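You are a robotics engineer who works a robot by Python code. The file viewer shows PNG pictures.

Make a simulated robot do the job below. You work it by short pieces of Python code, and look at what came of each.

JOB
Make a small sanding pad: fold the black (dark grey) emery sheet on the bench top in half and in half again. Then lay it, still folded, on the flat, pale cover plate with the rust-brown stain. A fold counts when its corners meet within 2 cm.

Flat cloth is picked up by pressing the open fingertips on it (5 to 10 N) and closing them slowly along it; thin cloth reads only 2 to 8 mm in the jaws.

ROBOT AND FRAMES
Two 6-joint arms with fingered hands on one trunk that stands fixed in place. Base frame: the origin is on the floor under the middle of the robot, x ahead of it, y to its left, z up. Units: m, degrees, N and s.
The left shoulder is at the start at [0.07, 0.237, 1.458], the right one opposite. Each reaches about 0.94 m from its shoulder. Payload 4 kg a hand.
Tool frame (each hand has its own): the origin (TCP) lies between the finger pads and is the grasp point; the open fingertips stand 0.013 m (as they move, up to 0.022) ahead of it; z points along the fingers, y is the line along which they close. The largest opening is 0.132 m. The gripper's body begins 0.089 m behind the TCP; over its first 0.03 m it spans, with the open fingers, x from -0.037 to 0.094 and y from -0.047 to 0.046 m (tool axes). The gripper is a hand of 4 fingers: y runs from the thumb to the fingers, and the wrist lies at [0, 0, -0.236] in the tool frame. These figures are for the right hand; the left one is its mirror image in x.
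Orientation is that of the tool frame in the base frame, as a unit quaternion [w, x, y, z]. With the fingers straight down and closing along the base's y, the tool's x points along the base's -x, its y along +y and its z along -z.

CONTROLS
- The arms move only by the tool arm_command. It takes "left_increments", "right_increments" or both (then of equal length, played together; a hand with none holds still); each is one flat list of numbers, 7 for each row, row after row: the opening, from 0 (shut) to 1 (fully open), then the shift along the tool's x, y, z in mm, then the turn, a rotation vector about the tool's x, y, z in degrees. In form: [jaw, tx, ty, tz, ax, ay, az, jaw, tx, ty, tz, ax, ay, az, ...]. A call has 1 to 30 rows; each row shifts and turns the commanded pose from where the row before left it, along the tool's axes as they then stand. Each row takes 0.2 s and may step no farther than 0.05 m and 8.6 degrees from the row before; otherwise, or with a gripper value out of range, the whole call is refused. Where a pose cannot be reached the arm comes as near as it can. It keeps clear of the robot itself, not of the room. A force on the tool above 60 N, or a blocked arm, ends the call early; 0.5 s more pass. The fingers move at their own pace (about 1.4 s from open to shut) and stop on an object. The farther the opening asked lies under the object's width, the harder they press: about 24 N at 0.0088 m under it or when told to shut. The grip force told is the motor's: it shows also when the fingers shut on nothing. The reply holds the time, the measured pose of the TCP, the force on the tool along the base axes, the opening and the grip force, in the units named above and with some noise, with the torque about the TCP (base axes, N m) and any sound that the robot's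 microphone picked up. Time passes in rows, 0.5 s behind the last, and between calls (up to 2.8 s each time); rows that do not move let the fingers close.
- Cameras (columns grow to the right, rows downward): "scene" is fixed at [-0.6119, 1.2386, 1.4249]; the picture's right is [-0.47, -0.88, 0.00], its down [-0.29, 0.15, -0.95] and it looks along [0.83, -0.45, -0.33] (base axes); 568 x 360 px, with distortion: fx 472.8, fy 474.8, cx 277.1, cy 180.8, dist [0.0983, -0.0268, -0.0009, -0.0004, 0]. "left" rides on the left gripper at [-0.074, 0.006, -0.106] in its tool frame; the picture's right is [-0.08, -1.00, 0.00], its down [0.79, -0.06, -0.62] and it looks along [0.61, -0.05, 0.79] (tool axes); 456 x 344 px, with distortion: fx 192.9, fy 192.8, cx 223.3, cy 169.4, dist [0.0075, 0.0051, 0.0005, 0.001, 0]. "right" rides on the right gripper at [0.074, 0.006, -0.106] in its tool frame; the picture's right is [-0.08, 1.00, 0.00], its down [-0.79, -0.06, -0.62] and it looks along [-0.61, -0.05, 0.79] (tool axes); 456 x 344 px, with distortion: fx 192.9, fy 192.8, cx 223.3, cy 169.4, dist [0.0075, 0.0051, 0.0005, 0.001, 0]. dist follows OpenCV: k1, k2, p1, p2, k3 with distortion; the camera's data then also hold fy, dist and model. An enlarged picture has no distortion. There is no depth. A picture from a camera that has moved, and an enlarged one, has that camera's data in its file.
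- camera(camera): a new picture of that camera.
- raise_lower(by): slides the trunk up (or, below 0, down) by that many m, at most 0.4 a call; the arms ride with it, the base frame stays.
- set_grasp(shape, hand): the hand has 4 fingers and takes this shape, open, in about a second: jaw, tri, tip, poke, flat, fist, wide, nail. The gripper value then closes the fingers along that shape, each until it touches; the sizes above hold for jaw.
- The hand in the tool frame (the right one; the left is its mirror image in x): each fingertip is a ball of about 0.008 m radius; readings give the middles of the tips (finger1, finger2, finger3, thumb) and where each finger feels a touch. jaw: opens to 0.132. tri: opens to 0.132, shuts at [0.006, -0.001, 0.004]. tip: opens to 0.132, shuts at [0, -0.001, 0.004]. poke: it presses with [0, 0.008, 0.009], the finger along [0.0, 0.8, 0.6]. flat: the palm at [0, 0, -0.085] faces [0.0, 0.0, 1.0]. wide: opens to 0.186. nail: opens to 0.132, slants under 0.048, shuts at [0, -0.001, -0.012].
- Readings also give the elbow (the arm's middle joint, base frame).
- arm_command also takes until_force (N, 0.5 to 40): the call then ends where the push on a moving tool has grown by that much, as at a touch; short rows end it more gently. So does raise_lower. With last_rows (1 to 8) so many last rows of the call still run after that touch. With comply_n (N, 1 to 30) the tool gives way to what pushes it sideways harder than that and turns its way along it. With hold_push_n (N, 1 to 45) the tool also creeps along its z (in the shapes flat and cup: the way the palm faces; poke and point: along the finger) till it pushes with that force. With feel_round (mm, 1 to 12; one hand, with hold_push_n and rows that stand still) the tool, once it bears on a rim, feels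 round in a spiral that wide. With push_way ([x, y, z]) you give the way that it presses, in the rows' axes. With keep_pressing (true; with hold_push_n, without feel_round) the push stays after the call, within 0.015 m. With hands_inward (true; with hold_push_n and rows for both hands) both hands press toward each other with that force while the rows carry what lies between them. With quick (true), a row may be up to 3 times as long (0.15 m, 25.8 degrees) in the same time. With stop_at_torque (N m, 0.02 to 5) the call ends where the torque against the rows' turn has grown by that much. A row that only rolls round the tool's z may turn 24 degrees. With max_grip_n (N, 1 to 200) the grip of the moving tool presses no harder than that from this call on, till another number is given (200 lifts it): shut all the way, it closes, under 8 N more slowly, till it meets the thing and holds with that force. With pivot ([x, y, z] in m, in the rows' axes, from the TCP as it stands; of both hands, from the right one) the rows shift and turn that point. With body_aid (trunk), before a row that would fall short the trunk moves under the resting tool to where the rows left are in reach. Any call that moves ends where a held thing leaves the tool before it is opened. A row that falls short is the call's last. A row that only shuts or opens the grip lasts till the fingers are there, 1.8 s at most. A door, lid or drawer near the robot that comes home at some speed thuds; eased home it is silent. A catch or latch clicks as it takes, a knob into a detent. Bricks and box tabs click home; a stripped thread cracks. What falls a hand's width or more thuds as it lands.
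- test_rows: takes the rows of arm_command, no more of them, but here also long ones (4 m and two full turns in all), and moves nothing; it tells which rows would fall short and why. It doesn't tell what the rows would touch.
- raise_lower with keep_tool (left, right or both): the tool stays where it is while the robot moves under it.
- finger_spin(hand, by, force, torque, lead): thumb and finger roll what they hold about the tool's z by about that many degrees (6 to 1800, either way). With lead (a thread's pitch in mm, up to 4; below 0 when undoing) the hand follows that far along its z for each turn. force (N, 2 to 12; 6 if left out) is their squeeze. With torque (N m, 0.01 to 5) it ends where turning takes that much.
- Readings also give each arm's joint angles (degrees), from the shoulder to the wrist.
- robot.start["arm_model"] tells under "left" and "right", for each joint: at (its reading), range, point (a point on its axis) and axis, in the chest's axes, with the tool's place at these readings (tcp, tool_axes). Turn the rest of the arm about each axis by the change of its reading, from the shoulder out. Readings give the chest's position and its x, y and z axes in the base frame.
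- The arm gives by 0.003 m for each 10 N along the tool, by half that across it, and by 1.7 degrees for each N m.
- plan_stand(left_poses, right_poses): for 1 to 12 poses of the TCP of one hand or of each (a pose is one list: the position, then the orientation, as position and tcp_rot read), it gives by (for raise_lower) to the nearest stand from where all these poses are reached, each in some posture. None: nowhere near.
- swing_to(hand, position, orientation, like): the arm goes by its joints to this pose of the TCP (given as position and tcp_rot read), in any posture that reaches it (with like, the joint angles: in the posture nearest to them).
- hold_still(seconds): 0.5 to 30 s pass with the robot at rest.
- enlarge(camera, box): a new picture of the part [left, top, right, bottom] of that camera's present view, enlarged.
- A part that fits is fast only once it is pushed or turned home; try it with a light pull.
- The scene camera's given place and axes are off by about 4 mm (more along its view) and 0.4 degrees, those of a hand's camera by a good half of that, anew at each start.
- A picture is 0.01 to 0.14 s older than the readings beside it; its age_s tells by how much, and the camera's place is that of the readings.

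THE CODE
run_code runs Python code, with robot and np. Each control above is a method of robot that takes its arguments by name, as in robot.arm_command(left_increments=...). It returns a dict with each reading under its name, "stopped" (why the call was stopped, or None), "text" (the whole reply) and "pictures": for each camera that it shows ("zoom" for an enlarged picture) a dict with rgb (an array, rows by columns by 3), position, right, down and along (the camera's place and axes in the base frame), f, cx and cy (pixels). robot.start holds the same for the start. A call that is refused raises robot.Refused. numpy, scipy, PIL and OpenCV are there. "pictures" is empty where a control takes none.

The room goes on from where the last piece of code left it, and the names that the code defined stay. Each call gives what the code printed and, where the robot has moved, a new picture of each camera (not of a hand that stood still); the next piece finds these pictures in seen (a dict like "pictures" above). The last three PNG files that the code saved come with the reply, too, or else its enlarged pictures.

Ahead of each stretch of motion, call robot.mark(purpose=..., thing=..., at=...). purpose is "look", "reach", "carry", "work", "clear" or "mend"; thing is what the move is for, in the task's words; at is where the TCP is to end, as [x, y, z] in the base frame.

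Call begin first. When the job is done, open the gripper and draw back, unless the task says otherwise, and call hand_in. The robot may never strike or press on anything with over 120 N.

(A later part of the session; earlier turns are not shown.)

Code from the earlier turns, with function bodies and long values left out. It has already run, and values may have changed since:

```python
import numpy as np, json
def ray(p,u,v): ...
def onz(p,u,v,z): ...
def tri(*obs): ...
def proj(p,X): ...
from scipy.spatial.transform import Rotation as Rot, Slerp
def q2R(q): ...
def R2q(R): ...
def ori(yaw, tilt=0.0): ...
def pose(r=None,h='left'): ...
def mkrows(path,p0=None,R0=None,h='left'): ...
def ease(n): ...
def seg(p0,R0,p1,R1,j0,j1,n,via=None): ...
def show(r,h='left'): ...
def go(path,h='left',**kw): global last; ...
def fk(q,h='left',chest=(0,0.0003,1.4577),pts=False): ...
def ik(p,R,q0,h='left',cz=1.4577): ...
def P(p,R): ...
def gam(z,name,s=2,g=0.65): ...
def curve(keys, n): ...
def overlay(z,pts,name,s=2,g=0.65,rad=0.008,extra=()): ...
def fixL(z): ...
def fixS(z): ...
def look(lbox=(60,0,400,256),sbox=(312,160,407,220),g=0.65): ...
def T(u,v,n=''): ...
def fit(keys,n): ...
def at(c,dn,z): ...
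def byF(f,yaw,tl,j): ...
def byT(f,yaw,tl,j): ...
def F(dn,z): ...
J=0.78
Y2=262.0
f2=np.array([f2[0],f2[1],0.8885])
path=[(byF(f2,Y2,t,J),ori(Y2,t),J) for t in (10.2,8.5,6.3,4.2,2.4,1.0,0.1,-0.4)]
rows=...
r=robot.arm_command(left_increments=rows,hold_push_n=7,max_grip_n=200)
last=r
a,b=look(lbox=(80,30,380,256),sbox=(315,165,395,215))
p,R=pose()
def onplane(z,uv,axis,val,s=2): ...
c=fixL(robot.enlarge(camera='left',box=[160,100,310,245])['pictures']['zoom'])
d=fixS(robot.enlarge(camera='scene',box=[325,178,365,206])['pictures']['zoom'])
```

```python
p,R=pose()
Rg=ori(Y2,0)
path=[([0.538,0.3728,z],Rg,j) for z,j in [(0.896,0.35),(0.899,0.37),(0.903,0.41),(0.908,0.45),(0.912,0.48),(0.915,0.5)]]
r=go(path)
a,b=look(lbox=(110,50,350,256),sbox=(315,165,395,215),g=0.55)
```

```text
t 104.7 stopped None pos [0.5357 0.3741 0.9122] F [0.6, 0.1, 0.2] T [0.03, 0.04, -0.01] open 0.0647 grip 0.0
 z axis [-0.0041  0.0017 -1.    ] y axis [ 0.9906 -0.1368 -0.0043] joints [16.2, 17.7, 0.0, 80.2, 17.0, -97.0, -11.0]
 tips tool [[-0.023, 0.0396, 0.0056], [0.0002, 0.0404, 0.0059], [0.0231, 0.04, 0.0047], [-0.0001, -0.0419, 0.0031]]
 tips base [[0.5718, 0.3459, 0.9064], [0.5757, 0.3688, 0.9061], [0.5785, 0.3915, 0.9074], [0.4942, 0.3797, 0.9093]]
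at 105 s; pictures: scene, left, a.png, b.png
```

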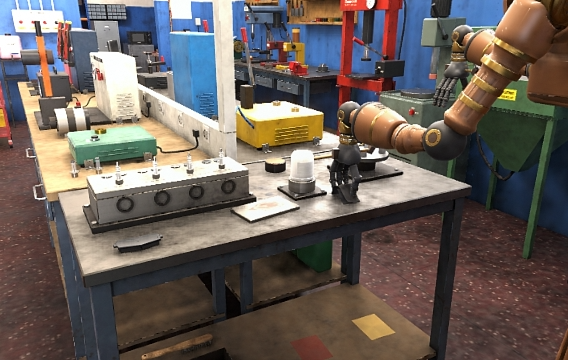

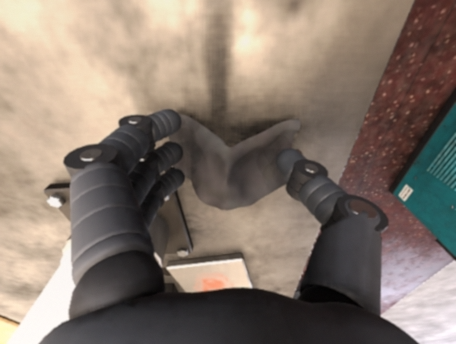

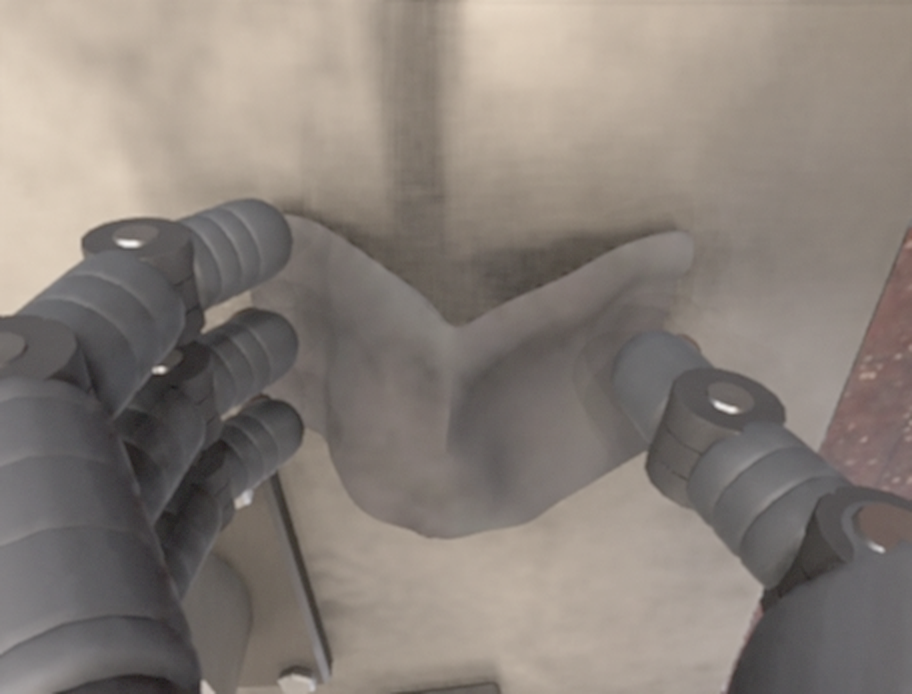

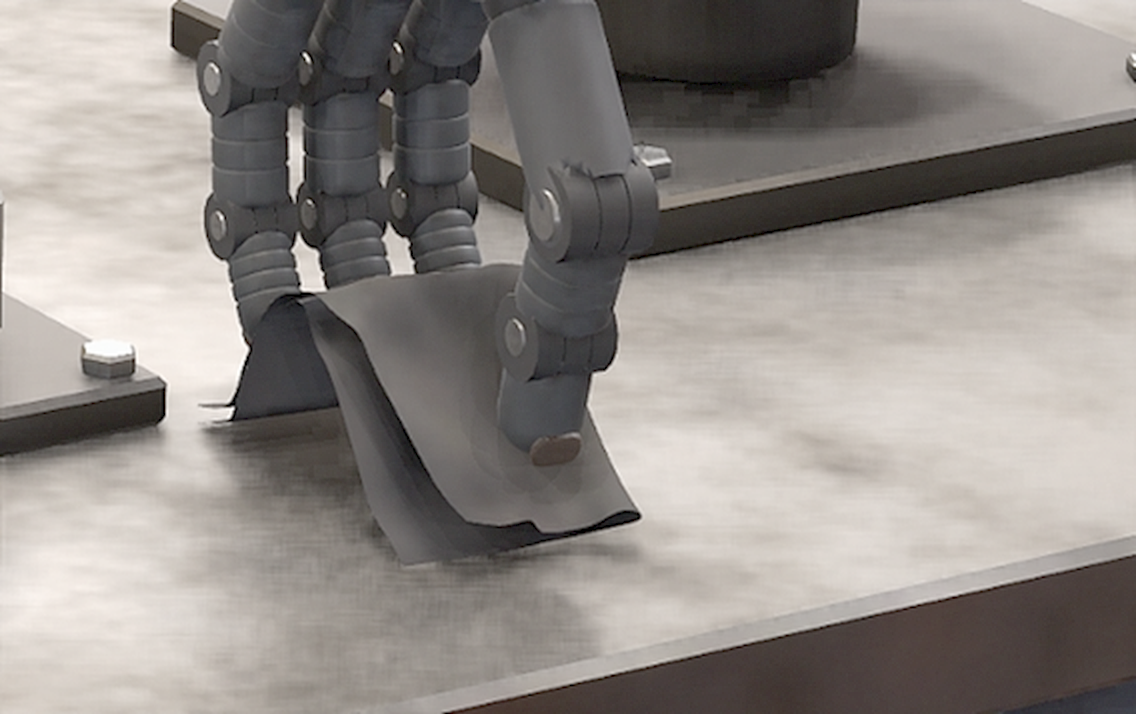

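```python
for n,uv in [('apex',(453,326)),('far leg',(370,255)),('far valley',(290,215)),('near leg',(560,280)),('near end',(692,237))]: print(n,onplane(a,uv,0,-0.0225))
T((692,240),(640,515),'near spine');T((440,537),(300,293),'edge apex');T((525,522),(355,335),'edge near shoulder');T((360,510),(255,330),'edge far shoulder');T((325,435),(232,405),'edge far valley')
print(pose()[1].inv().apply(onz(b,202,282,0.879)-pose()[0]))
```

```text
apex [-0.0225  0.0045 -0.0154]
far leg [-0.0225  0.0196  0.0082]
far valley [-0.0225  0.0373  0.0242]
near leg [-0.0225 -0.0158  0.0033]
near end [-0.0225 -0.0485  0.0279]
near spine [0.4844 0.3598 0.8839] 0.0004 tool [-0.0212 -0.0487  0.0285]
edge apex [0.5437 0.4093 0.9238] 0.002 tool [ 0.0359  0.003  -0.0115]
edge near shoulder [0.5243 0.4085 0.9205] 0.0014 tool [ 0.0325 -0.016  -0.0082]
edge far shoulder [0.5614 0.4105 0.9112] 0.0001 tool [0.0395 0.0205 0.0009]
edge far valley [0.5727 0.4071 0.8883] 0.0008 tool [0.0377 0.0323 0.0238]
[ 0.0351 -0.0456  0.0334]
at 105 s; pictures: none, as the robot has not moved
```

```python
p,R=pose()
c2=p+R.apply([0.003,0.001,0]);c2[2]=0
def C2(z): return c2+np.array([0,0,z])
tab=[(0.915,2,0.44),(0.917,4.5,0.37),(0.917,6,0.31),(0.917,6,0.27),(0.917,6,0.235),(0.9175,5.5,0.20),(0.9185,5,0.165),(0.920,4,0.13),(0.922,3,0.10),(0.9245,2,0.07),(0.927,1,0.045),(0.9295,0,0.02),(0.931,0,0.015)]
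path=[(C2(z),ori(Y2,t),j) for z,t,j in tab]
r=go(path)
a,b=look(lbox=(110,50,350,256),sbox=(315,160,395,210),g=0.55)
```

```text
t 108.5 stopped None pos [0.5368 0.3763 0.9312] F [-0.4, 0.1, 0.8] T [-0.04, 0.0, 0.03] open 0.004 grip 24.2
 z axis [ 0.0013 -0.0015 -1.    ] y axis [ 0.9892 -0.1467  0.0015] joints [16.4, 18.7, 0.0, 82.6, 18.2, -99.3, -10.8]
 tips tool [[-0.0228, 0.0023, 0.0023], [-0.0009, 0.0144, 0.0045], [0.0227, 0.0022, 0.001], [0.0002, -0.0019, -0.0009]]
 tips base [[0.5357, 0.3534, 0.9289], [0.5509, 0.3733, 0.9267], [0.5423, 0.3984, 0.9302], [0.5349, 0.3768, 0.9321]]
at 108 s; pictures: scene, left, a.png, b.png
```

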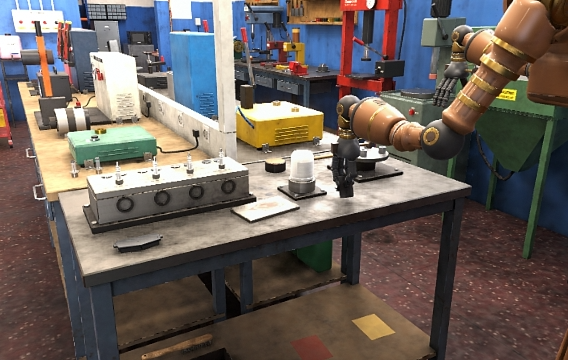

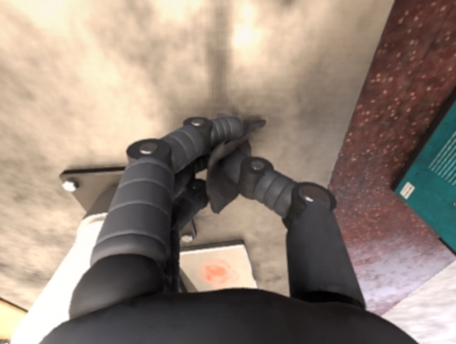

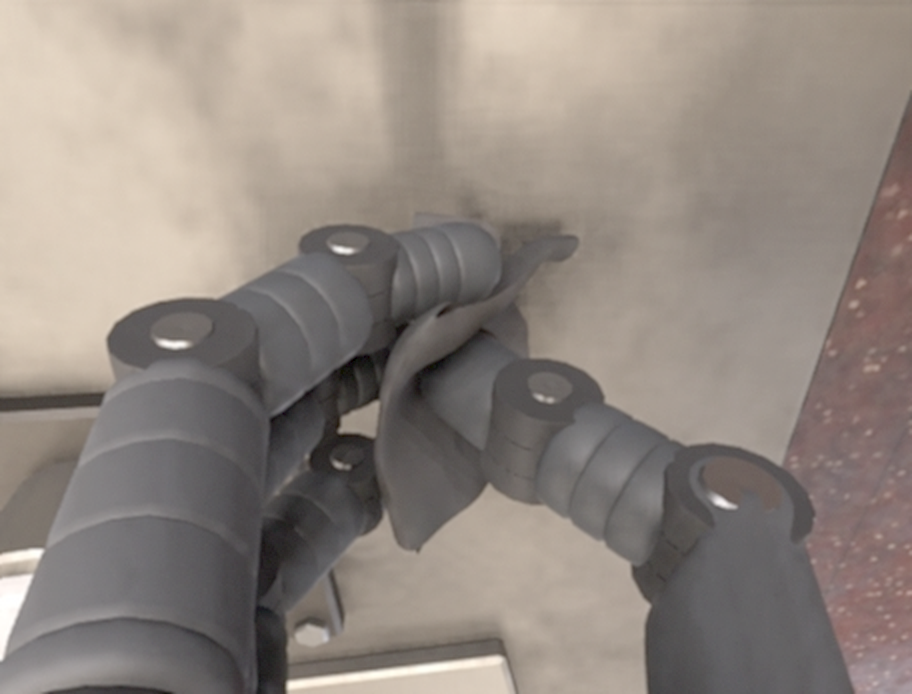

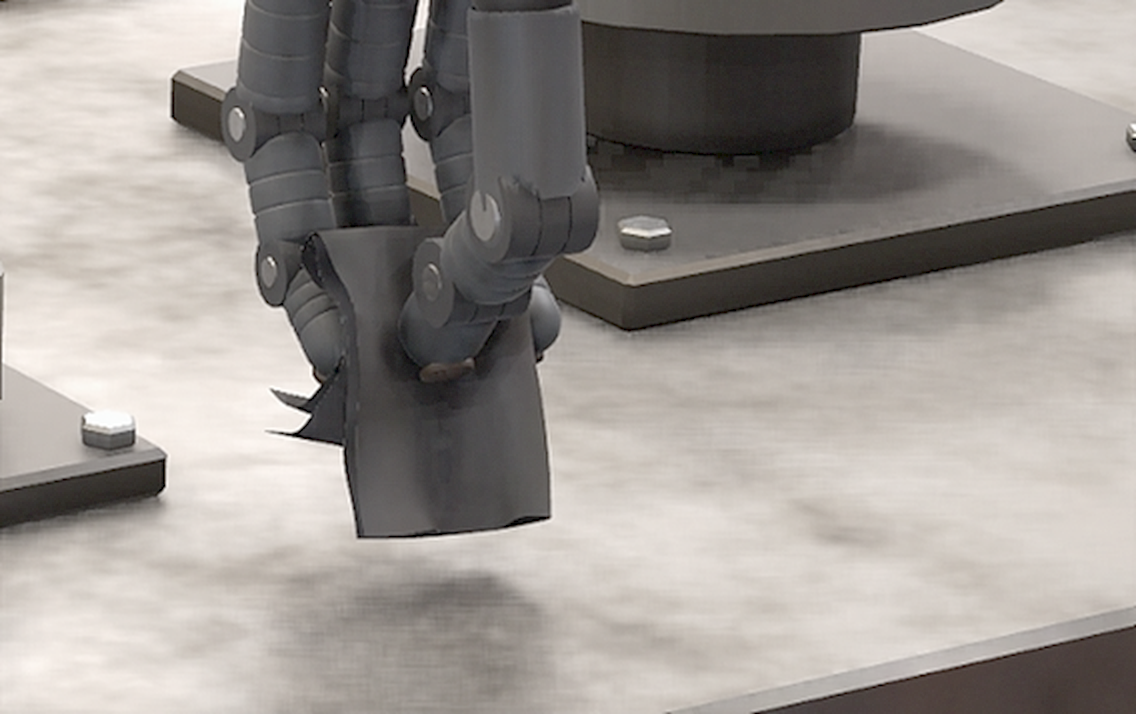

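```python
T((577,240),(550,516),'near spine end');T((415,548),(315,234),'edge apex')
for x in (-0.022,-0.026):
  for n,uv in [('far spine end',(418,215)),('spine apex',(440,312))]: print(x,n,onplane(a,uv,0,x))
for x in (0.026,0.032):
  for n,uv in [('far L',(271,390)),('far R',(264,432)),('far R valley',(298,434)),('far L valley',(305,399)),('near',(358,537)),('near mid',(345,445)),('pinch',(345,345))]: print(x,n,onplane(b,uv,0,x))
c=fixL(robot.enlarge(camera='left',box=[180,100,290,220])['pictures']['zoom']);gam(c,'a.png',s=3,g=0.5)
d=fixS(robot.enlarge(camera='scene',box=[326,173,364,201])['pictures']['zoom']);gam(d,'b.png',s=2,g=0.45)
```

```text
near spine end [0.5093 0.3663 0.8931] 0.0003 tool [-0.0139 -0.0257  0.0381]
edge apex [0.5494 0.4035 0.9521] 0.0012 tool [ 0.0287  0.0085 -0.0209]
-0.022 far spine end [-0.022   0.0115  0.0265]
-0.022 spine apex [-0.022   0.0071 -0.0127]
-0.026 far spine end [-0.026   0.0115  0.0167]
-0.026 spine apex [-0.026   0.0075 -0.0196]
0.026 far L [0.026  0.034  0.0238]
0.026 far R [0.026  0.0366 0.0349]
0.026 far R valley [0.026  0.0198 0.0295]
0.026 far L valley [0.026  0.0171 0.0202]
0.026 near [ 0.026  -0.0112  0.0431]
0.026 near mid [ 0.026  -0.0031  0.0242]
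0.026 pinch [ 0.026  -0.0009  0.0014]
0.032 far L [0.032  0.0221 0.0191]
0.032 far R [0.032  0.0247 0.03  ]
0.032 far R valley [0.032  0.0081 0.0247]
0.032 far L valley [0.032  0.0054 0.0155]
0.032 near [ 0.032  -0.0226  0.0381]
0.032 near mid [ 0.032  -0.0145  0.0194]
0.032 pinch [ 0.032  -0.0124 -0.0032]
at 108 s; pictures: a.png, b.png
```

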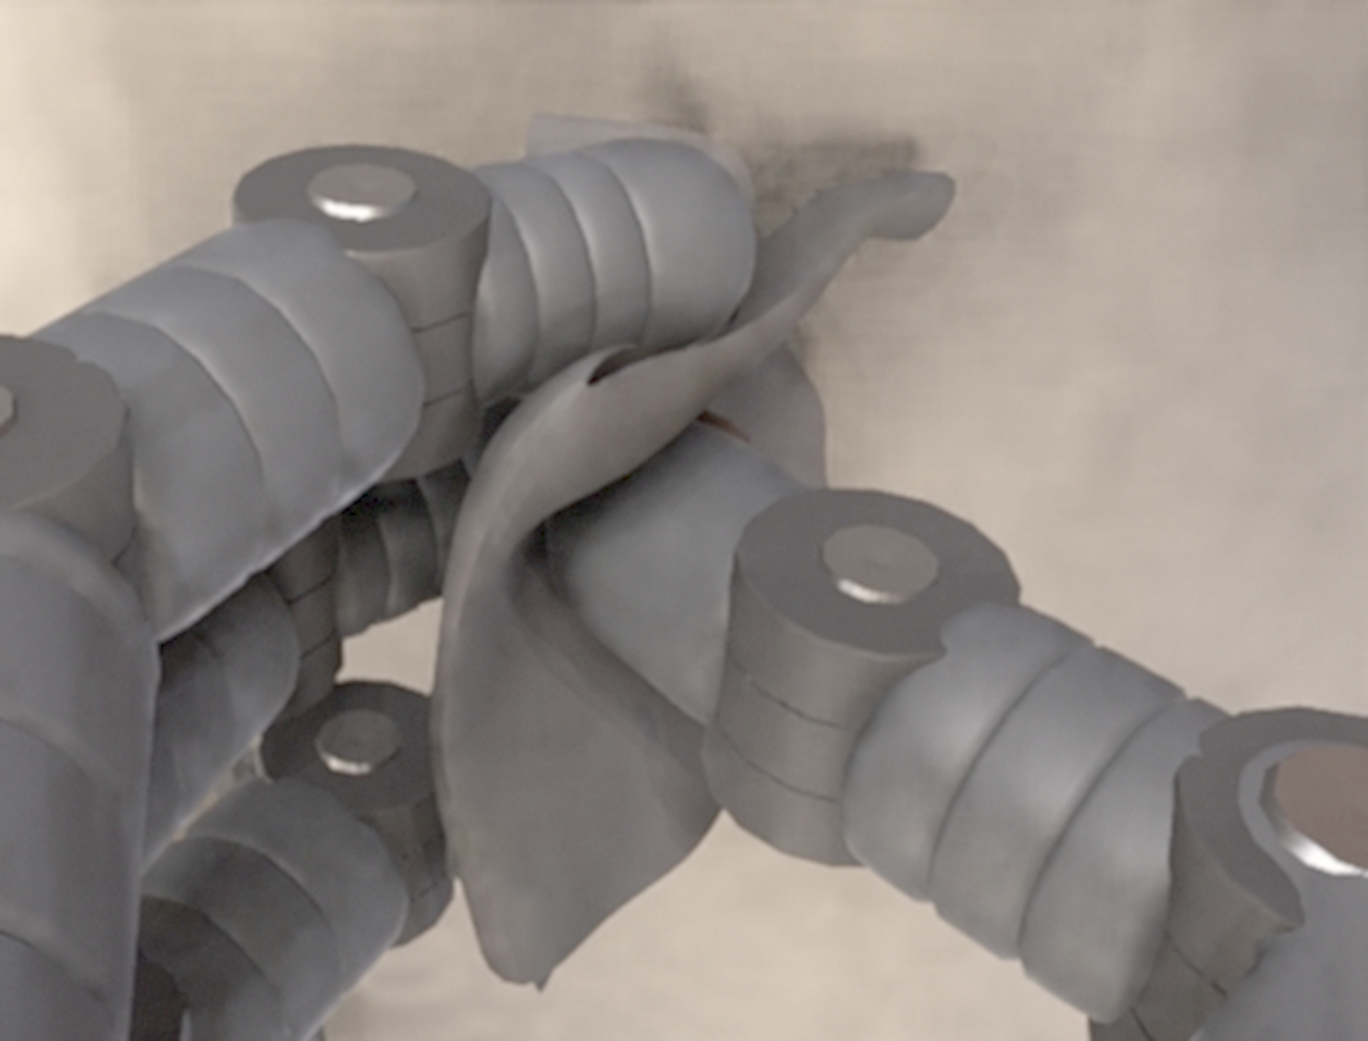

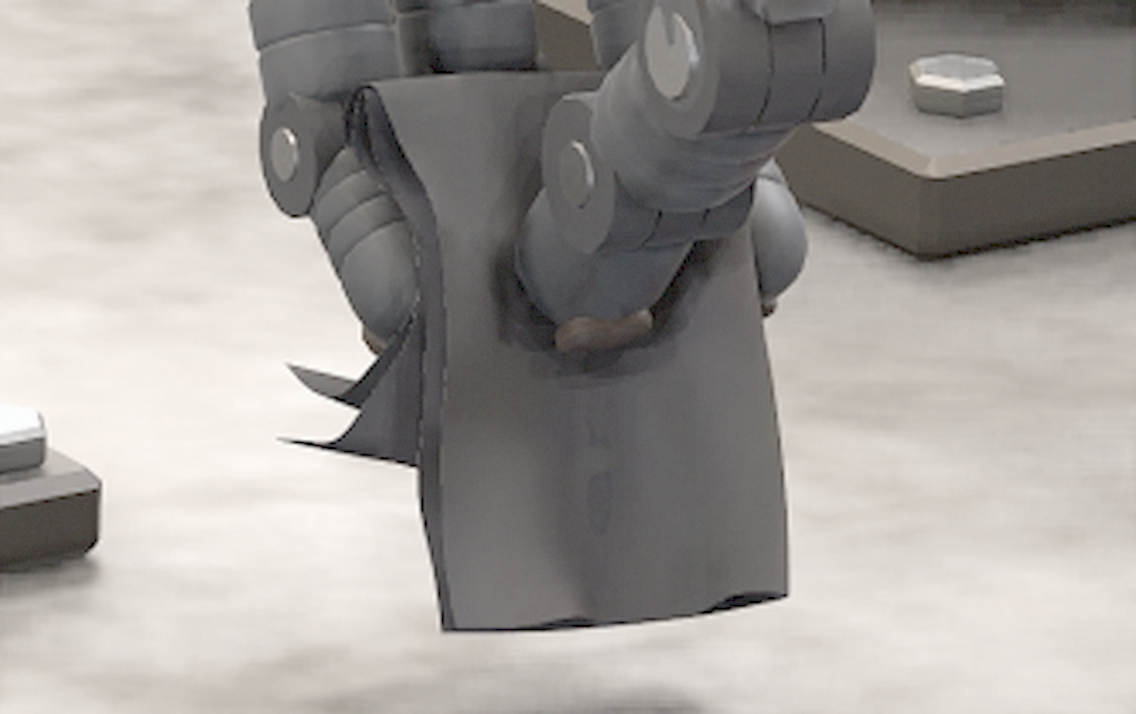

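```python
def ori3(yaw,tilt=0.,pitch=0.): return ori(yaw,tilt)*Rot.from_euler('y',-pitch,degrees=True)
def curve3(keys,n):
    from scipy.interpolate import PchipInterpolator
    K=np.array([list(k[0])+list(k[1:]) for k in keys],float)  # pos, yaw, tilt, pitch, jaw
    d=np.linalg.norm(np.diff(K[:,:3],axis=0),axis=1)+0.002*np.linalg.norm(np.diff(K[:,3:6],axis=0),axis=1)+0.05*np.abs(np.diff(K[:,6]))
    t=np.r_[0,np.cumsum(d)]/d.sum();f=PchipInterpolator(t,K,axis=0)
    while True:
        path=[(v[:3],ori3(*v[3:6]),float(np.clip(v[6],0,1))) for v in f(np.clip(ease(n),0,1))]
        m=np.array(mkrows(path,K[0,:3],ori3(*K[0,3:6]))).reshape(-1,7)
        if np.linalg.norm(m[:,4:],axis=1).max()<8.0 and np.linalg.norm(m[:,1:4],axis=1).max()<45: return path
        n+=1
p,R=pose()
for yaw,tg in [(285,[0.525,0.27,0.918]),(295,[0.53,0.28,0.918])]:
    keys=[(p,261.6,0,0,0),([0.53,0.32,0.945],(yaw+262)/2,0,40,0),([tg[0],tg[1],0.925],yaw,0,75,0),(tg,yaw,0,78,0)]
    path=curve3(keys,14);print(len(path),robot.test_rows(left_increments=mkrows(path))['text'][:200])
    q=np.array(last['left_joint angles'])
    for pp,RR,j in path[2::3]+[path[-1]]:
        q,e=ik(pp,RR,q);Tt,A,Pj=fk(q,pts=True);print(q.round(0),round(e,1),'wrist',Pj[5].round(3),'elbow',Pj[3].round(3))
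```

```text
14 every row is in reach
left fingertips at the last pose, as now bent (base frame): [[0.53, 0.264, 0.94], [0.541, 0.269, 0.917], [0.527, 0.274, 0.895], [0.524, 0.27, 0.918]]
[  17.   23.    0.   80.   35. -100.   -7.] 0.0 wrist [0.539 0.412 1.17 ] elbow [0.198 0.376 1.152]
[ 17.  27.   0.  73.  59. -95.  -4.] 0.0 wrist [0.528 0.459 1.143] elbow [0.191 0.4   1.161]
[ 13.  28.   0.  66.  81. -87.  -8.] 0.0 wrist [0.498 0.485 1.081] elbow [0.173 0.405 1.158]
[ 13.  25.   0.  53.  98. -85. -20.] 0.0 wrist [0.468 0.488 1.005] elbow [0.173 0.39  1.149]
[ 18.  24.   0.  39. 102. -89. -29.] 0.0 wrist [0.465 0.494 0.967] elbow [0.202 0.38  1.156]
15 every row is in reach
left fingertips at the last pose, as now bent (base frame): [[0.536, 0.275, 0.94], [0.546, 0.281, 0.917], [0.531, 0.284, 0.895], [0.529, 0.28, 0.918]]
[  17.   22.    0.   81.   33. -100.   -6.] 0.0 wrist [0.537 0.406 1.171] elbow [0.196 0.374 1.15 ]
[ 15.  27.   0.  77.  55. -94.  -0.] 0.0 wrist [0.523 0.449 1.151] elbow [0.184 0.4   1.158]
[ 11.  30.   0.  72.  78. -83.  -1.] 0.0 wrist [0.49  0.481 1.1  ] elbow [0.158 0.414 1.158]
[  6.  28.   0.  65.  99. -74. -11.] 0.0 wrist [0.444 0.484 1.025] elbow [0.133 0.404 1.146]
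[ 10.  25.   0.  50. 110. -78. -25.] 0.0 wrist [0.432 0.49  0.967] elbow [0.156 0.388 1.143]
[ 10.  25.   0.  50. 110. -78. -25.] 0.0 wrist [0.432 0.49  0.967] elbow [0.156 0.388 1.143]
at 108 s; pictures: scene
```

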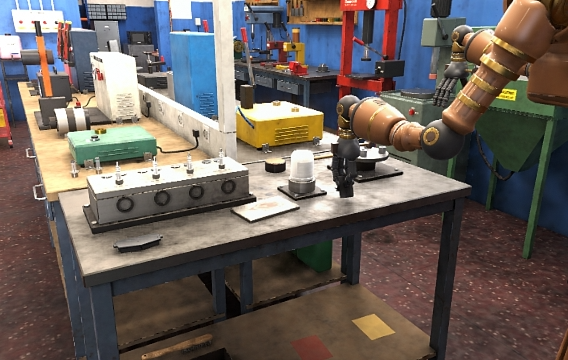

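```python
robot.mark(purpose='mend',thing='emery sheet: stand it on edge to straighten the bent end',at=[0.525,0.28,0.917])
Y3=285
keys=[(p,261.6,0,0,0),([0.53,0.325,0.945],274,0,40,0),([0.525,0.28,0.924],Y3,0,80,0)]
r=go(curve3(keys,14))
a,b=look(lbox=(110,50,350,256),sbox=(335,160,415,210),g=0.55)
```

```text
t 111.8 stopped None pos [0.5272 0.2791 0.9239] F [0.7, -0.4, -0.3] T [0.04, 0.01, -0.03] open 0.0001 grip 24.1
 z axis [ 0.2537 -0.9515 -0.1742] y axis [ 0.9661  0.258  -0.0023] joints [20.2, 24.1, 0.0, 35.1, 103.8, -91.6, -31.0]
 tips tool [[-0.023, -0.0011, 0.0007], [-0.0005, 0.0144, 0.0055], [0.0234, -0.001, 0.0009], [0.0005, -0.0003, -0.0003]]
 tips base [[0.5274, 0.2743, 0.9464], [0.5425, 0.2775, 0.9234], [0.5254, 0.2819, 0.9007], [0.5268, 0.2794, 0.9235]]
at 112 s; pictures: scene, left, a.png, b.png
```

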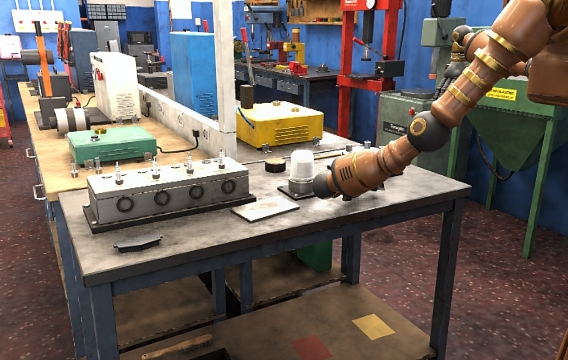

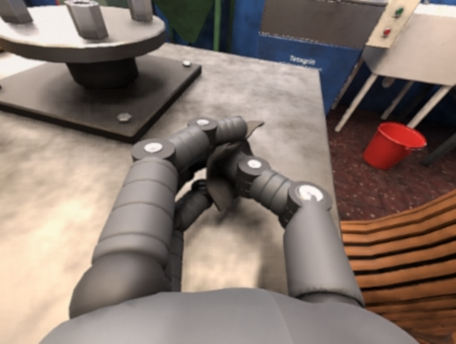

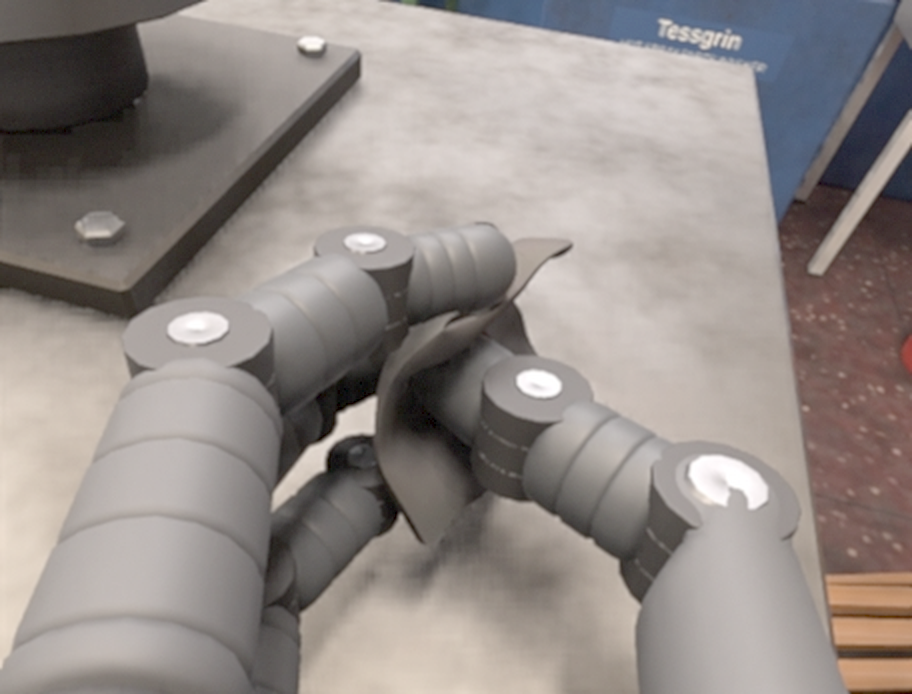

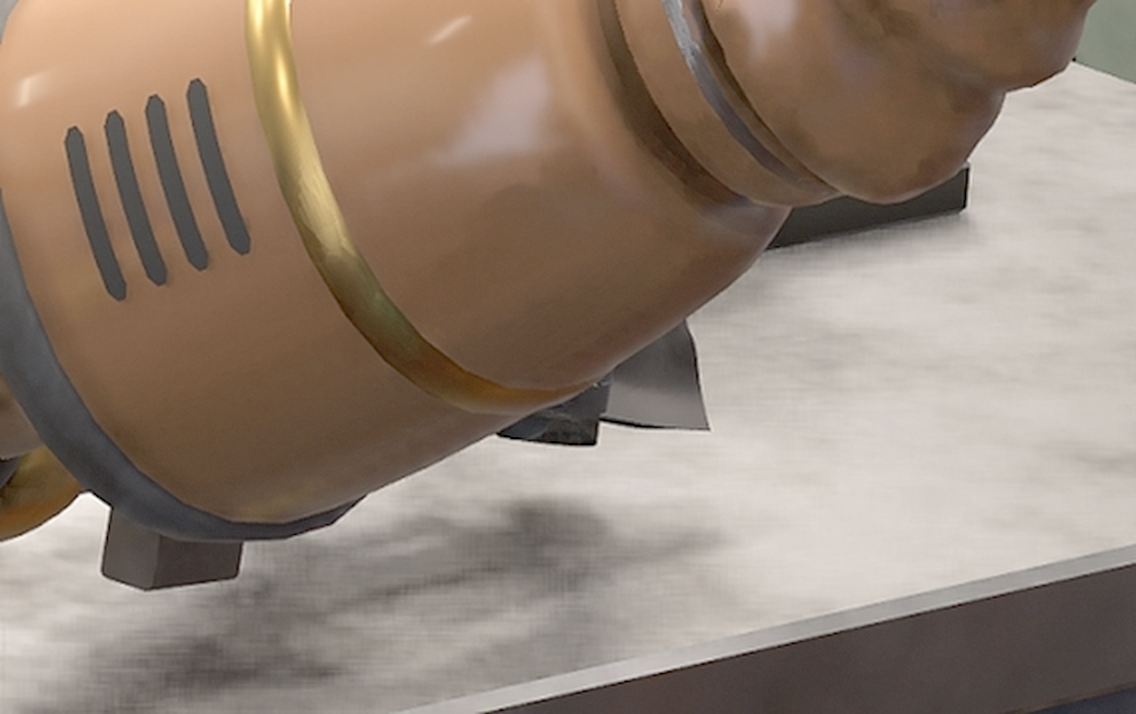

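```python
p,R=pose()
for y in (-0.02,-0.03): 
    t=onplane(b,(710,430),1,y);print('corner',t,p+R.apply(t))
for y in (-0.015,0,0.015):
    t=onplane(b,(155,588),1,y);print('block',t,p+R.apply(t))
for y in (-0.045,):
    t=onplane(b,(590,445),1,y);print('thumb mcp',t,p+R.apply(t))
print(onz(b,360,270,0.878))
for x in (0.02,0.028): t=onplane(a,(432,546),0,x);print('edge apex',t,p+R.apply(t))
```

```text
corner [ 0.0284 -0.02    0.0483] [0.5188 0.2328 0.8876]
corner [ 0.0247 -0.03    0.0322] [0.5052 0.2448 0.894 ]
block [ 0.0507 -0.015  -0.1461] [0.4732 0.4228 0.8994]
block [ 0.0567  0.     -0.1257] [0.4926 0.4082 0.89  ]
block [ 0.0626  0.015  -0.1053] [0.512  0.3936 0.8806]
thumb mcp [ 0.0193 -0.045  -0.0384] [0.4731 0.3073 0.9117]
[0.4814 0.2604 0.878 ]
edge apex [ 0.02    0.0029 -0.0252] [0.5227 0.3072 0.9086]
edge apex [ 0.028   0.0024 -0.0186] [0.5234 0.3021 0.8996]
at 112 s; pictures: none, as the robot has not moved
```

```python
p,R=pose()
Rp=ori3(Y3,0,80)
path=[([0.5265,0.2795,z],Rp,0) for z in (0.921,0.918,0.9155,0.914)]
r=go(path,until_force=4)
p,R=pose()
path=[(p,R,j) for j in (0.03,0.07,0.11,0.16,0.22,0.29,0.37,0.45,0.5)]
r=go(path)
a,b=look(lbox=(110,50,350,256),sbox=(335,160,415,210),g=0.55)
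```

```text
t 112.9 stopped None pos [0.5257 0.2802 0.915 ] F [0.6, -0.3, 0.1] T [0.0, -0.01, -0.03] open 0.0001 grip 24.0
 z axis [ 0.2524 -0.9513 -0.1771] y axis [ 0.9664  0.257  -0.003 ] joints [22.4, 23.6, 0.0, 29.9, 102.5, -92.4, -34.0]
 tips tool [[-0.0228, -0.0021, 0.0008], [0.0, 0.0152, 0.0069], [0.0231, -0.0017, 0.0004], [0.0005, -0.0003, -0.0003]]
 tips base [[0.525, 0.275, 0.9373], [0.5421, 0.2775, 0.9137], [0.523, 0.2833, 0.8922], [0.5253, 0.2805, 0.9146]]
t 117.0 stopped None pos [0.526  0.2802 0.9146] F [0.4, 0.0, -0.3] T [-0.01, 0.01, 0.0] open 0.0649 grip 0.0
 z axis [ 0.2524 -0.9513 -0.1771] y axis [ 0.9664  0.257  -0.003 ] joints [22.7, 23.5, 0.0, 29.4, 102.3, -92.4, -34.2]
 tips tool [[-0.0229, 0.0404, 0.0055], [0.0009, 0.0408, 0.0043], [0.0223, 0.0406, 0.0049], [0.0003, -0.0412, 0.004]]
 tips base [[0.5675, 0.2814, 0.936], [0.5665, 0.2867, 0.9128], [0.5654, 0.2898, 0.8917], [0.4872, 0.2659, 0.9137]]
  left_mean force [-0.1, -0.13, -0.04]
  right_mean force [-0.02, -0.2, -0.07]
at 117 s; pictures: scene, left, a.png, b.png
```

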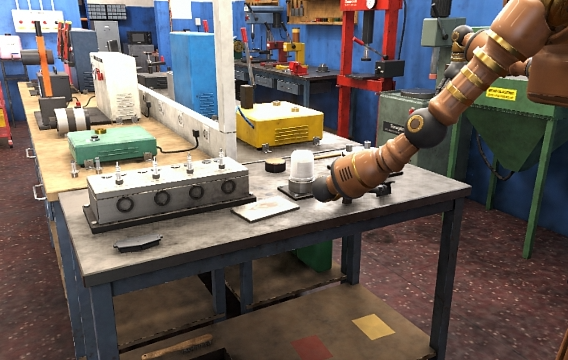

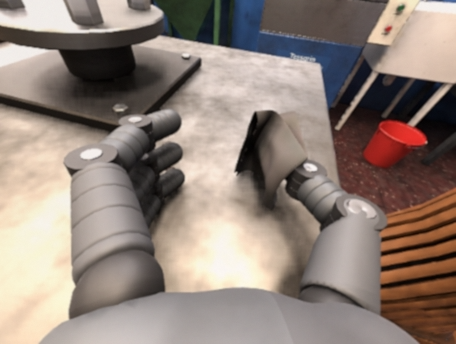

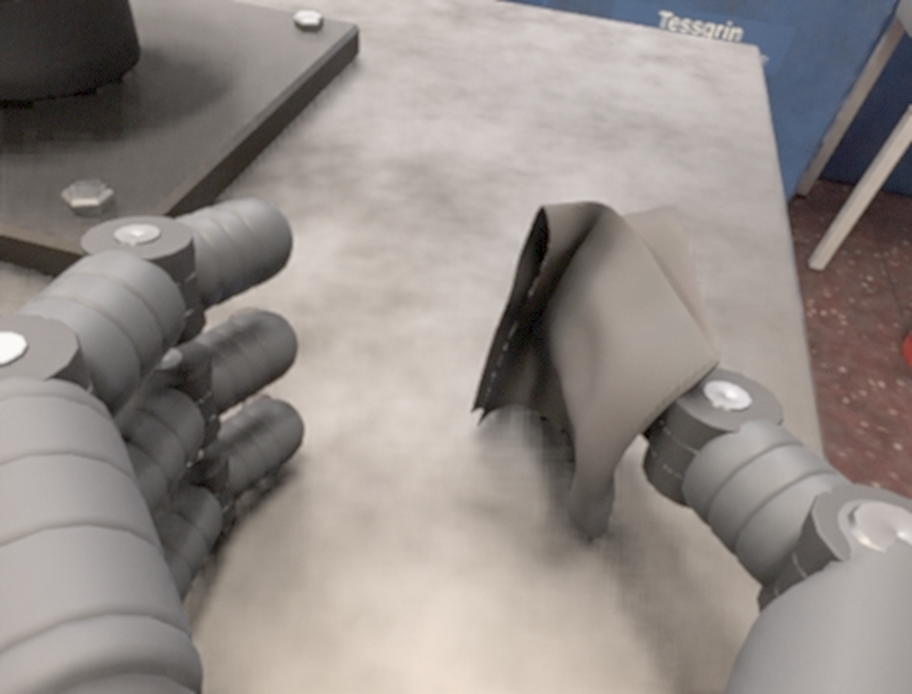

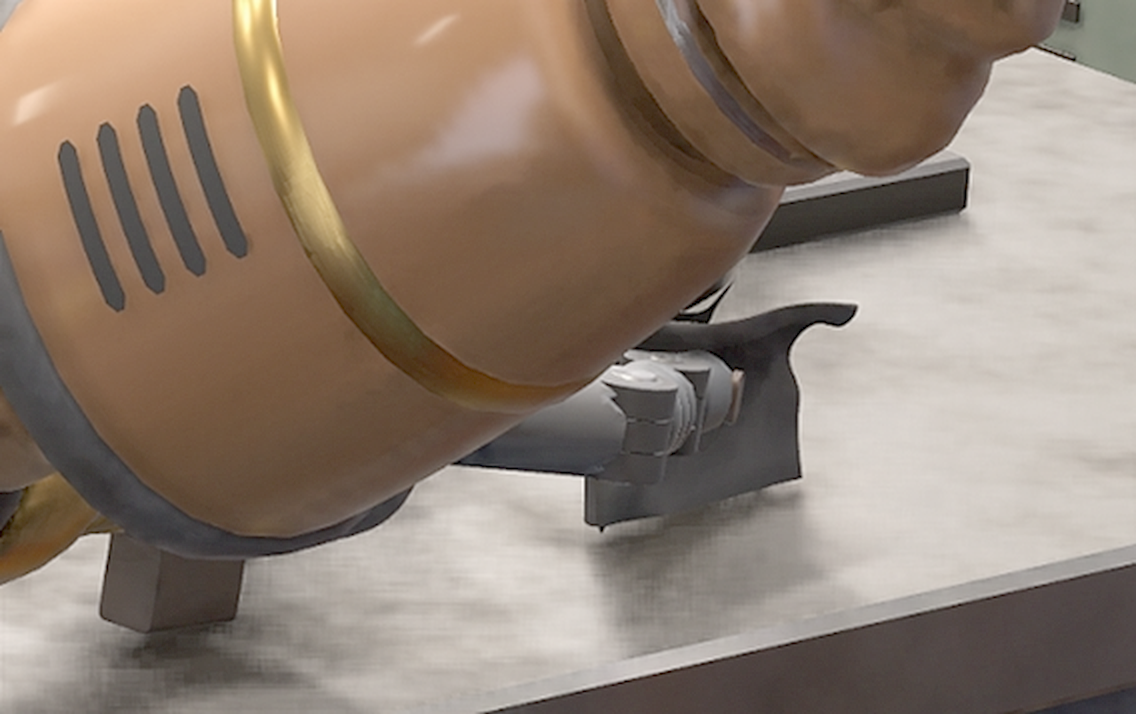

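```python
c=fixL(robot.enlarge(camera='left',box=[220,95,330,220])['pictures']['zoom']);gam(c,'a.png',s=3,g=0.5)
d=fixS(robot.enlarge(camera='scene',box=[370,175,402,202])['pictures']['zoom']);gam(d,'b.png',s=2,g=0.5)
T((690,212),(857,310),'near spine end');T((592,540),(602,530),'edge apex')
p,R=pose()
for z in (0.878,0.883):
    X=onz(a,238,208,z);print('far corners',X,R.inv().apply(X-p))
```

```text
near spine end [0.4867 0.2201 0.9262] 0.0017 tool [-0.0197 -0.0534  0.0452]
edge apex [0.491  0.2861 0.8822] 0.0004 tool [ 0.0346 -0.0322 -0.0087]
far corners [0.524  0.2554 0.878 ] [ 0.0319 -0.0082  0.0296]
far corners [0.5236 0.2597 0.883 ] [ 0.0277 -0.0075  0.0245]
at 117 s; pictures: a.png, b.png
```

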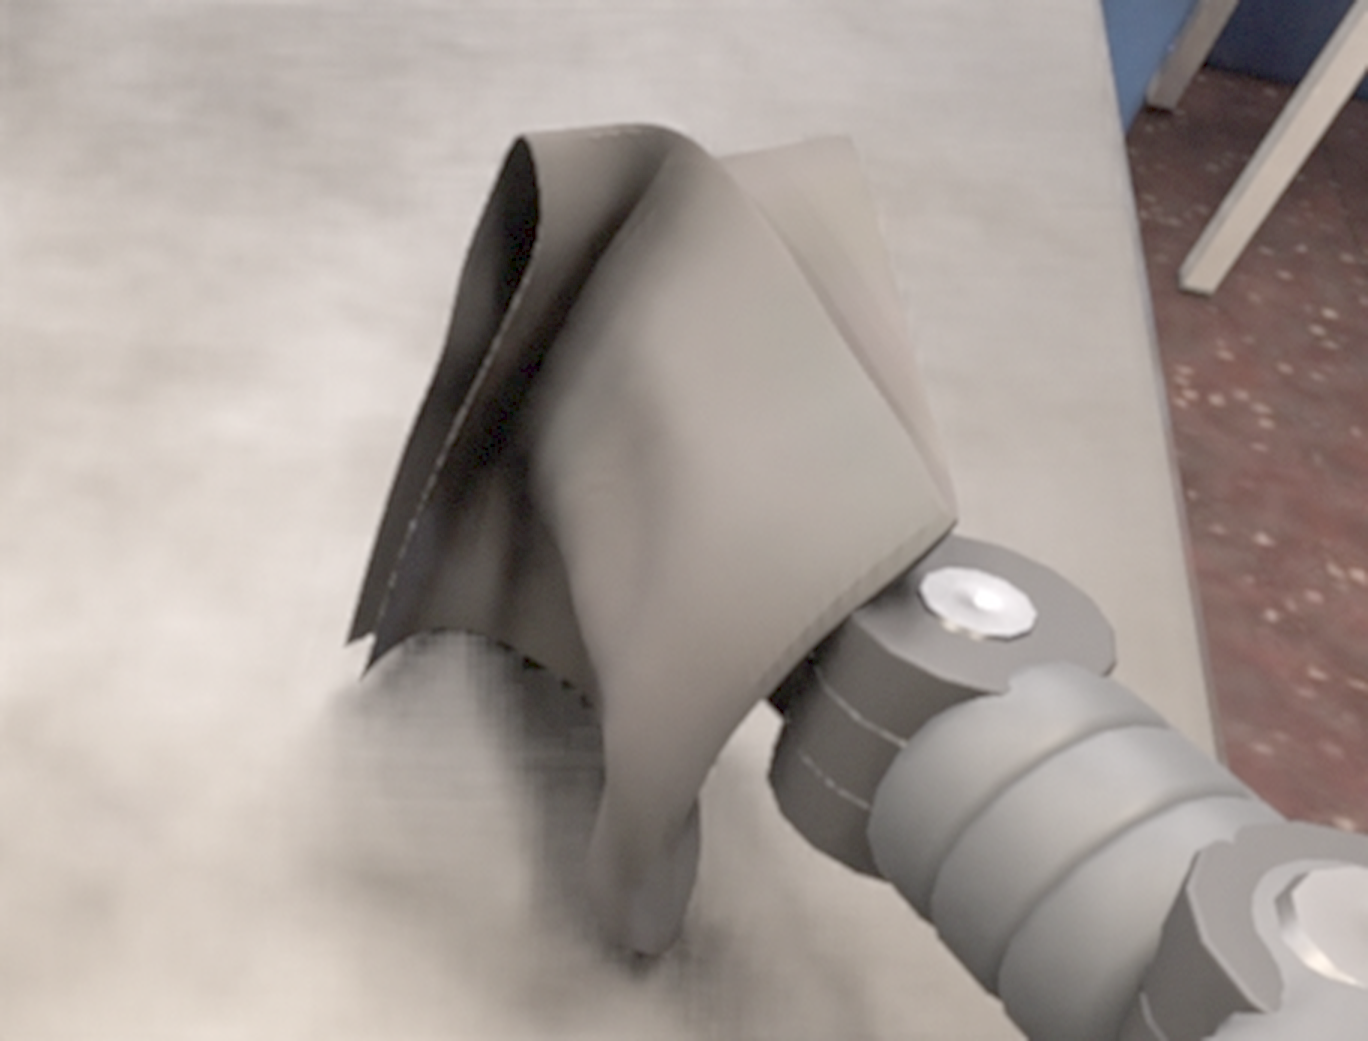

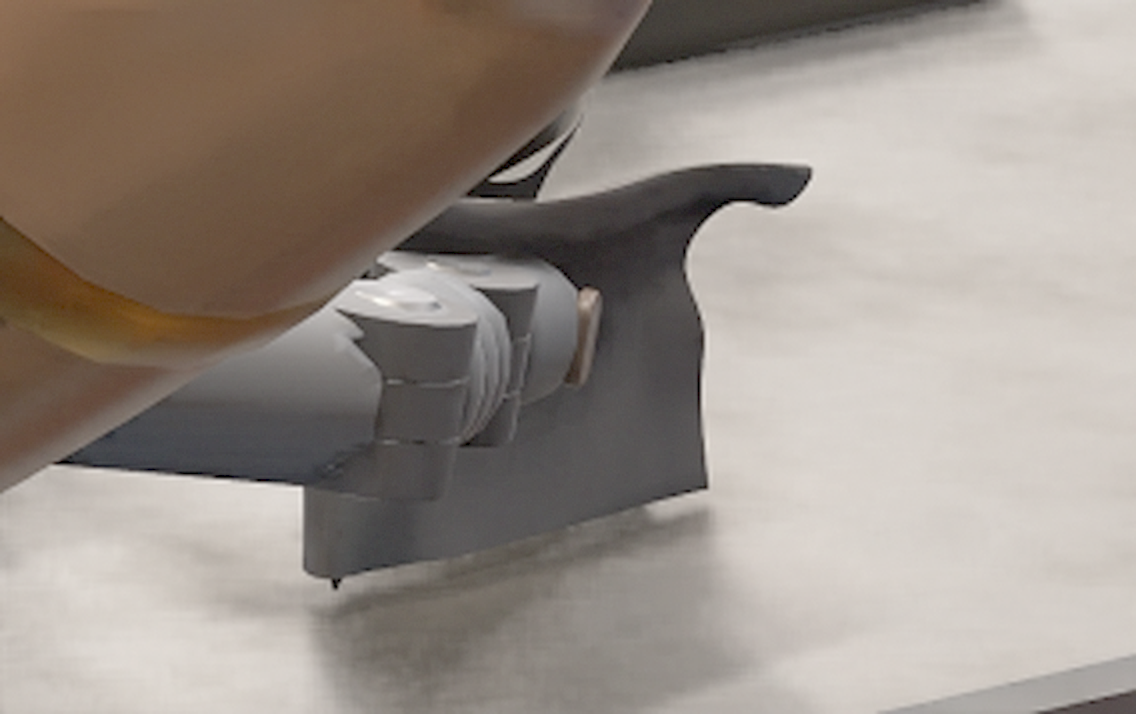

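```python
robot.mark(purpose='mend',thing='emery sheet: let the pad lie down',at=[0.517,0.315,0.914])
p,R=pose()
bk=np.array([-0.22,0.975,0])
path=[(p+bk*s,R,j) for s,j in [(0.006,0.5),(0.016,0.52),(0.027,0.55),(0.035,0.58),(0.038,0.6)]]
r=go(path)
a,b=look(lbox=(110,30,350,236),sbox=(335,160,415,210),g=0.55)
```

```text
t 118.6 stopped None pos [0.5169 0.3172 0.9156] F [0.2, 0.6, -0.3] T [-0.01, 0.02, 0.03] open 0.0781 grip 0.1
 z axis [ 0.2557 -0.9513 -0.1722] y axis [ 0.9656  0.26   -0.0024] joints [31.5, 25.8, 0.0, 11.1, 99.0, -97.6, -43.7]
 tips tool [[-0.0233, 0.047, 0.0047], [-0.0004, 0.047, 0.0052], [0.0229, 0.0477, 0.0052], [-0.0002, -0.0492, 0.0038]]
 tips base [[0.5646, 0.3211, 0.9376], [0.5636, 0.3244, 0.915], [0.5632, 0.3284, 0.892], [0.4704, 0.3008, 0.9153]]
at 119 s; pictures: scene, left, a.png, b.png
```

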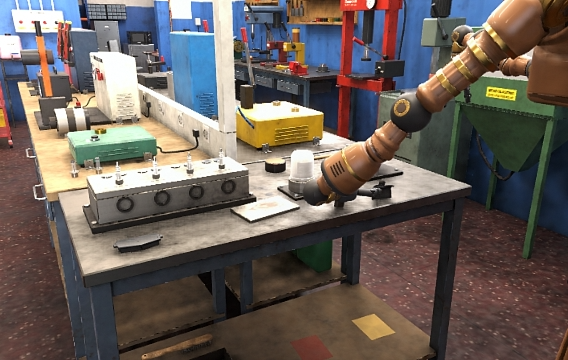

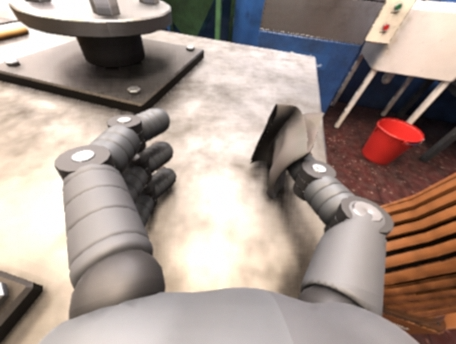

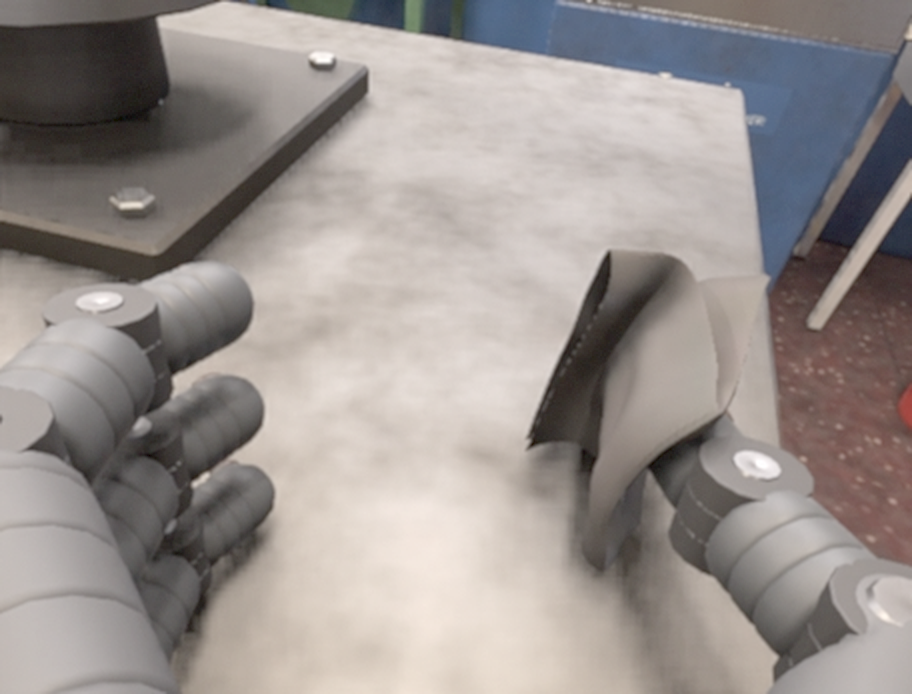

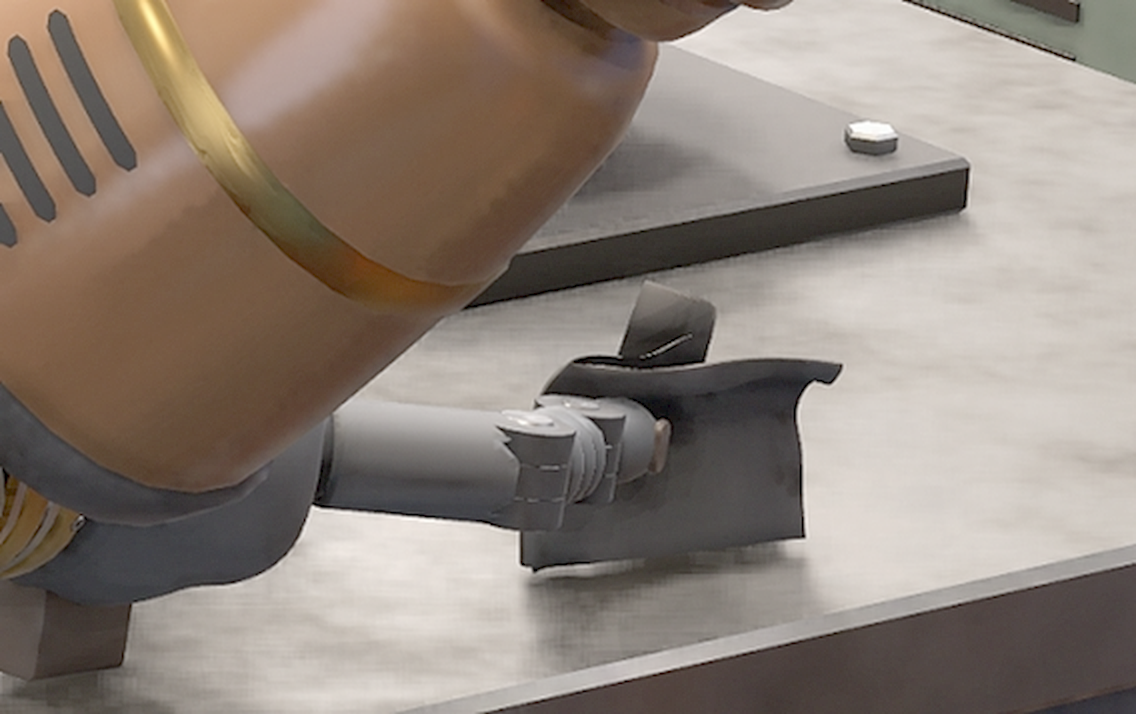

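```python
p,R=pose()
th0=p+R.apply([0,-0.049,0.0038])
path=[];n=18
for s in ease(n):
    k=min(1,s/0.4);k=k*k*(3-2*k)
    pit=80*(1-np.clip((s-0.12)/0.88,0,1));j=0.6-0.25*k
    Rr=ori3(Y3,0,pit);th=th0+np.array([0.05*k,0.004*k,-0.004*s])
    path.append((th-Rr.apply([0,-(j*0.066+0.0095),0.0038]),Rr,j))
print(robot.test_rows(left_increments=mkrows(path))['text'][:200])
r=go(path)
a,b=look(lbox=(110,10,350,216),sbox=(335,165,415,215),g=0.55)
```

```text
left hand would fall short: row 2, 3 (row 2: the arm is stretched; short by 0.003 m and 0.0 degrees; another posture of the arm reaches the last pose; with body_aid the robot looks for a place from wh
t 119.6 stopped None pos [0.5166 0.3162 0.9157] F [-0.1, 0.4, -0.3] T [-0.01, -0.04, -0.02] open 0.0779 grip 0.0
 z axis [ 0.2537 -0.9515 -0.1742] y axis [ 0.9661  0.258  -0.0023] joints [29.5, 25.9, 0.0, 15.0, 100.1, -97.2, -41.6]
 tips tool [[-0.0239, 0.047, 0.0048], [-0.0004, 0.047, 0.0052], [0.0235, 0.0461, 0.0054], [0.0, -0.0481, 0.0045]]
 tips base [[0.5644, 0.3198, 0.9383], [0.5633, 0.3233, 0.9151], [0.5614, 0.3269, 0.8915], [0.4713, 0.2995, 0.915]]
at 120 s; pictures: scene, a.png, b.png
```

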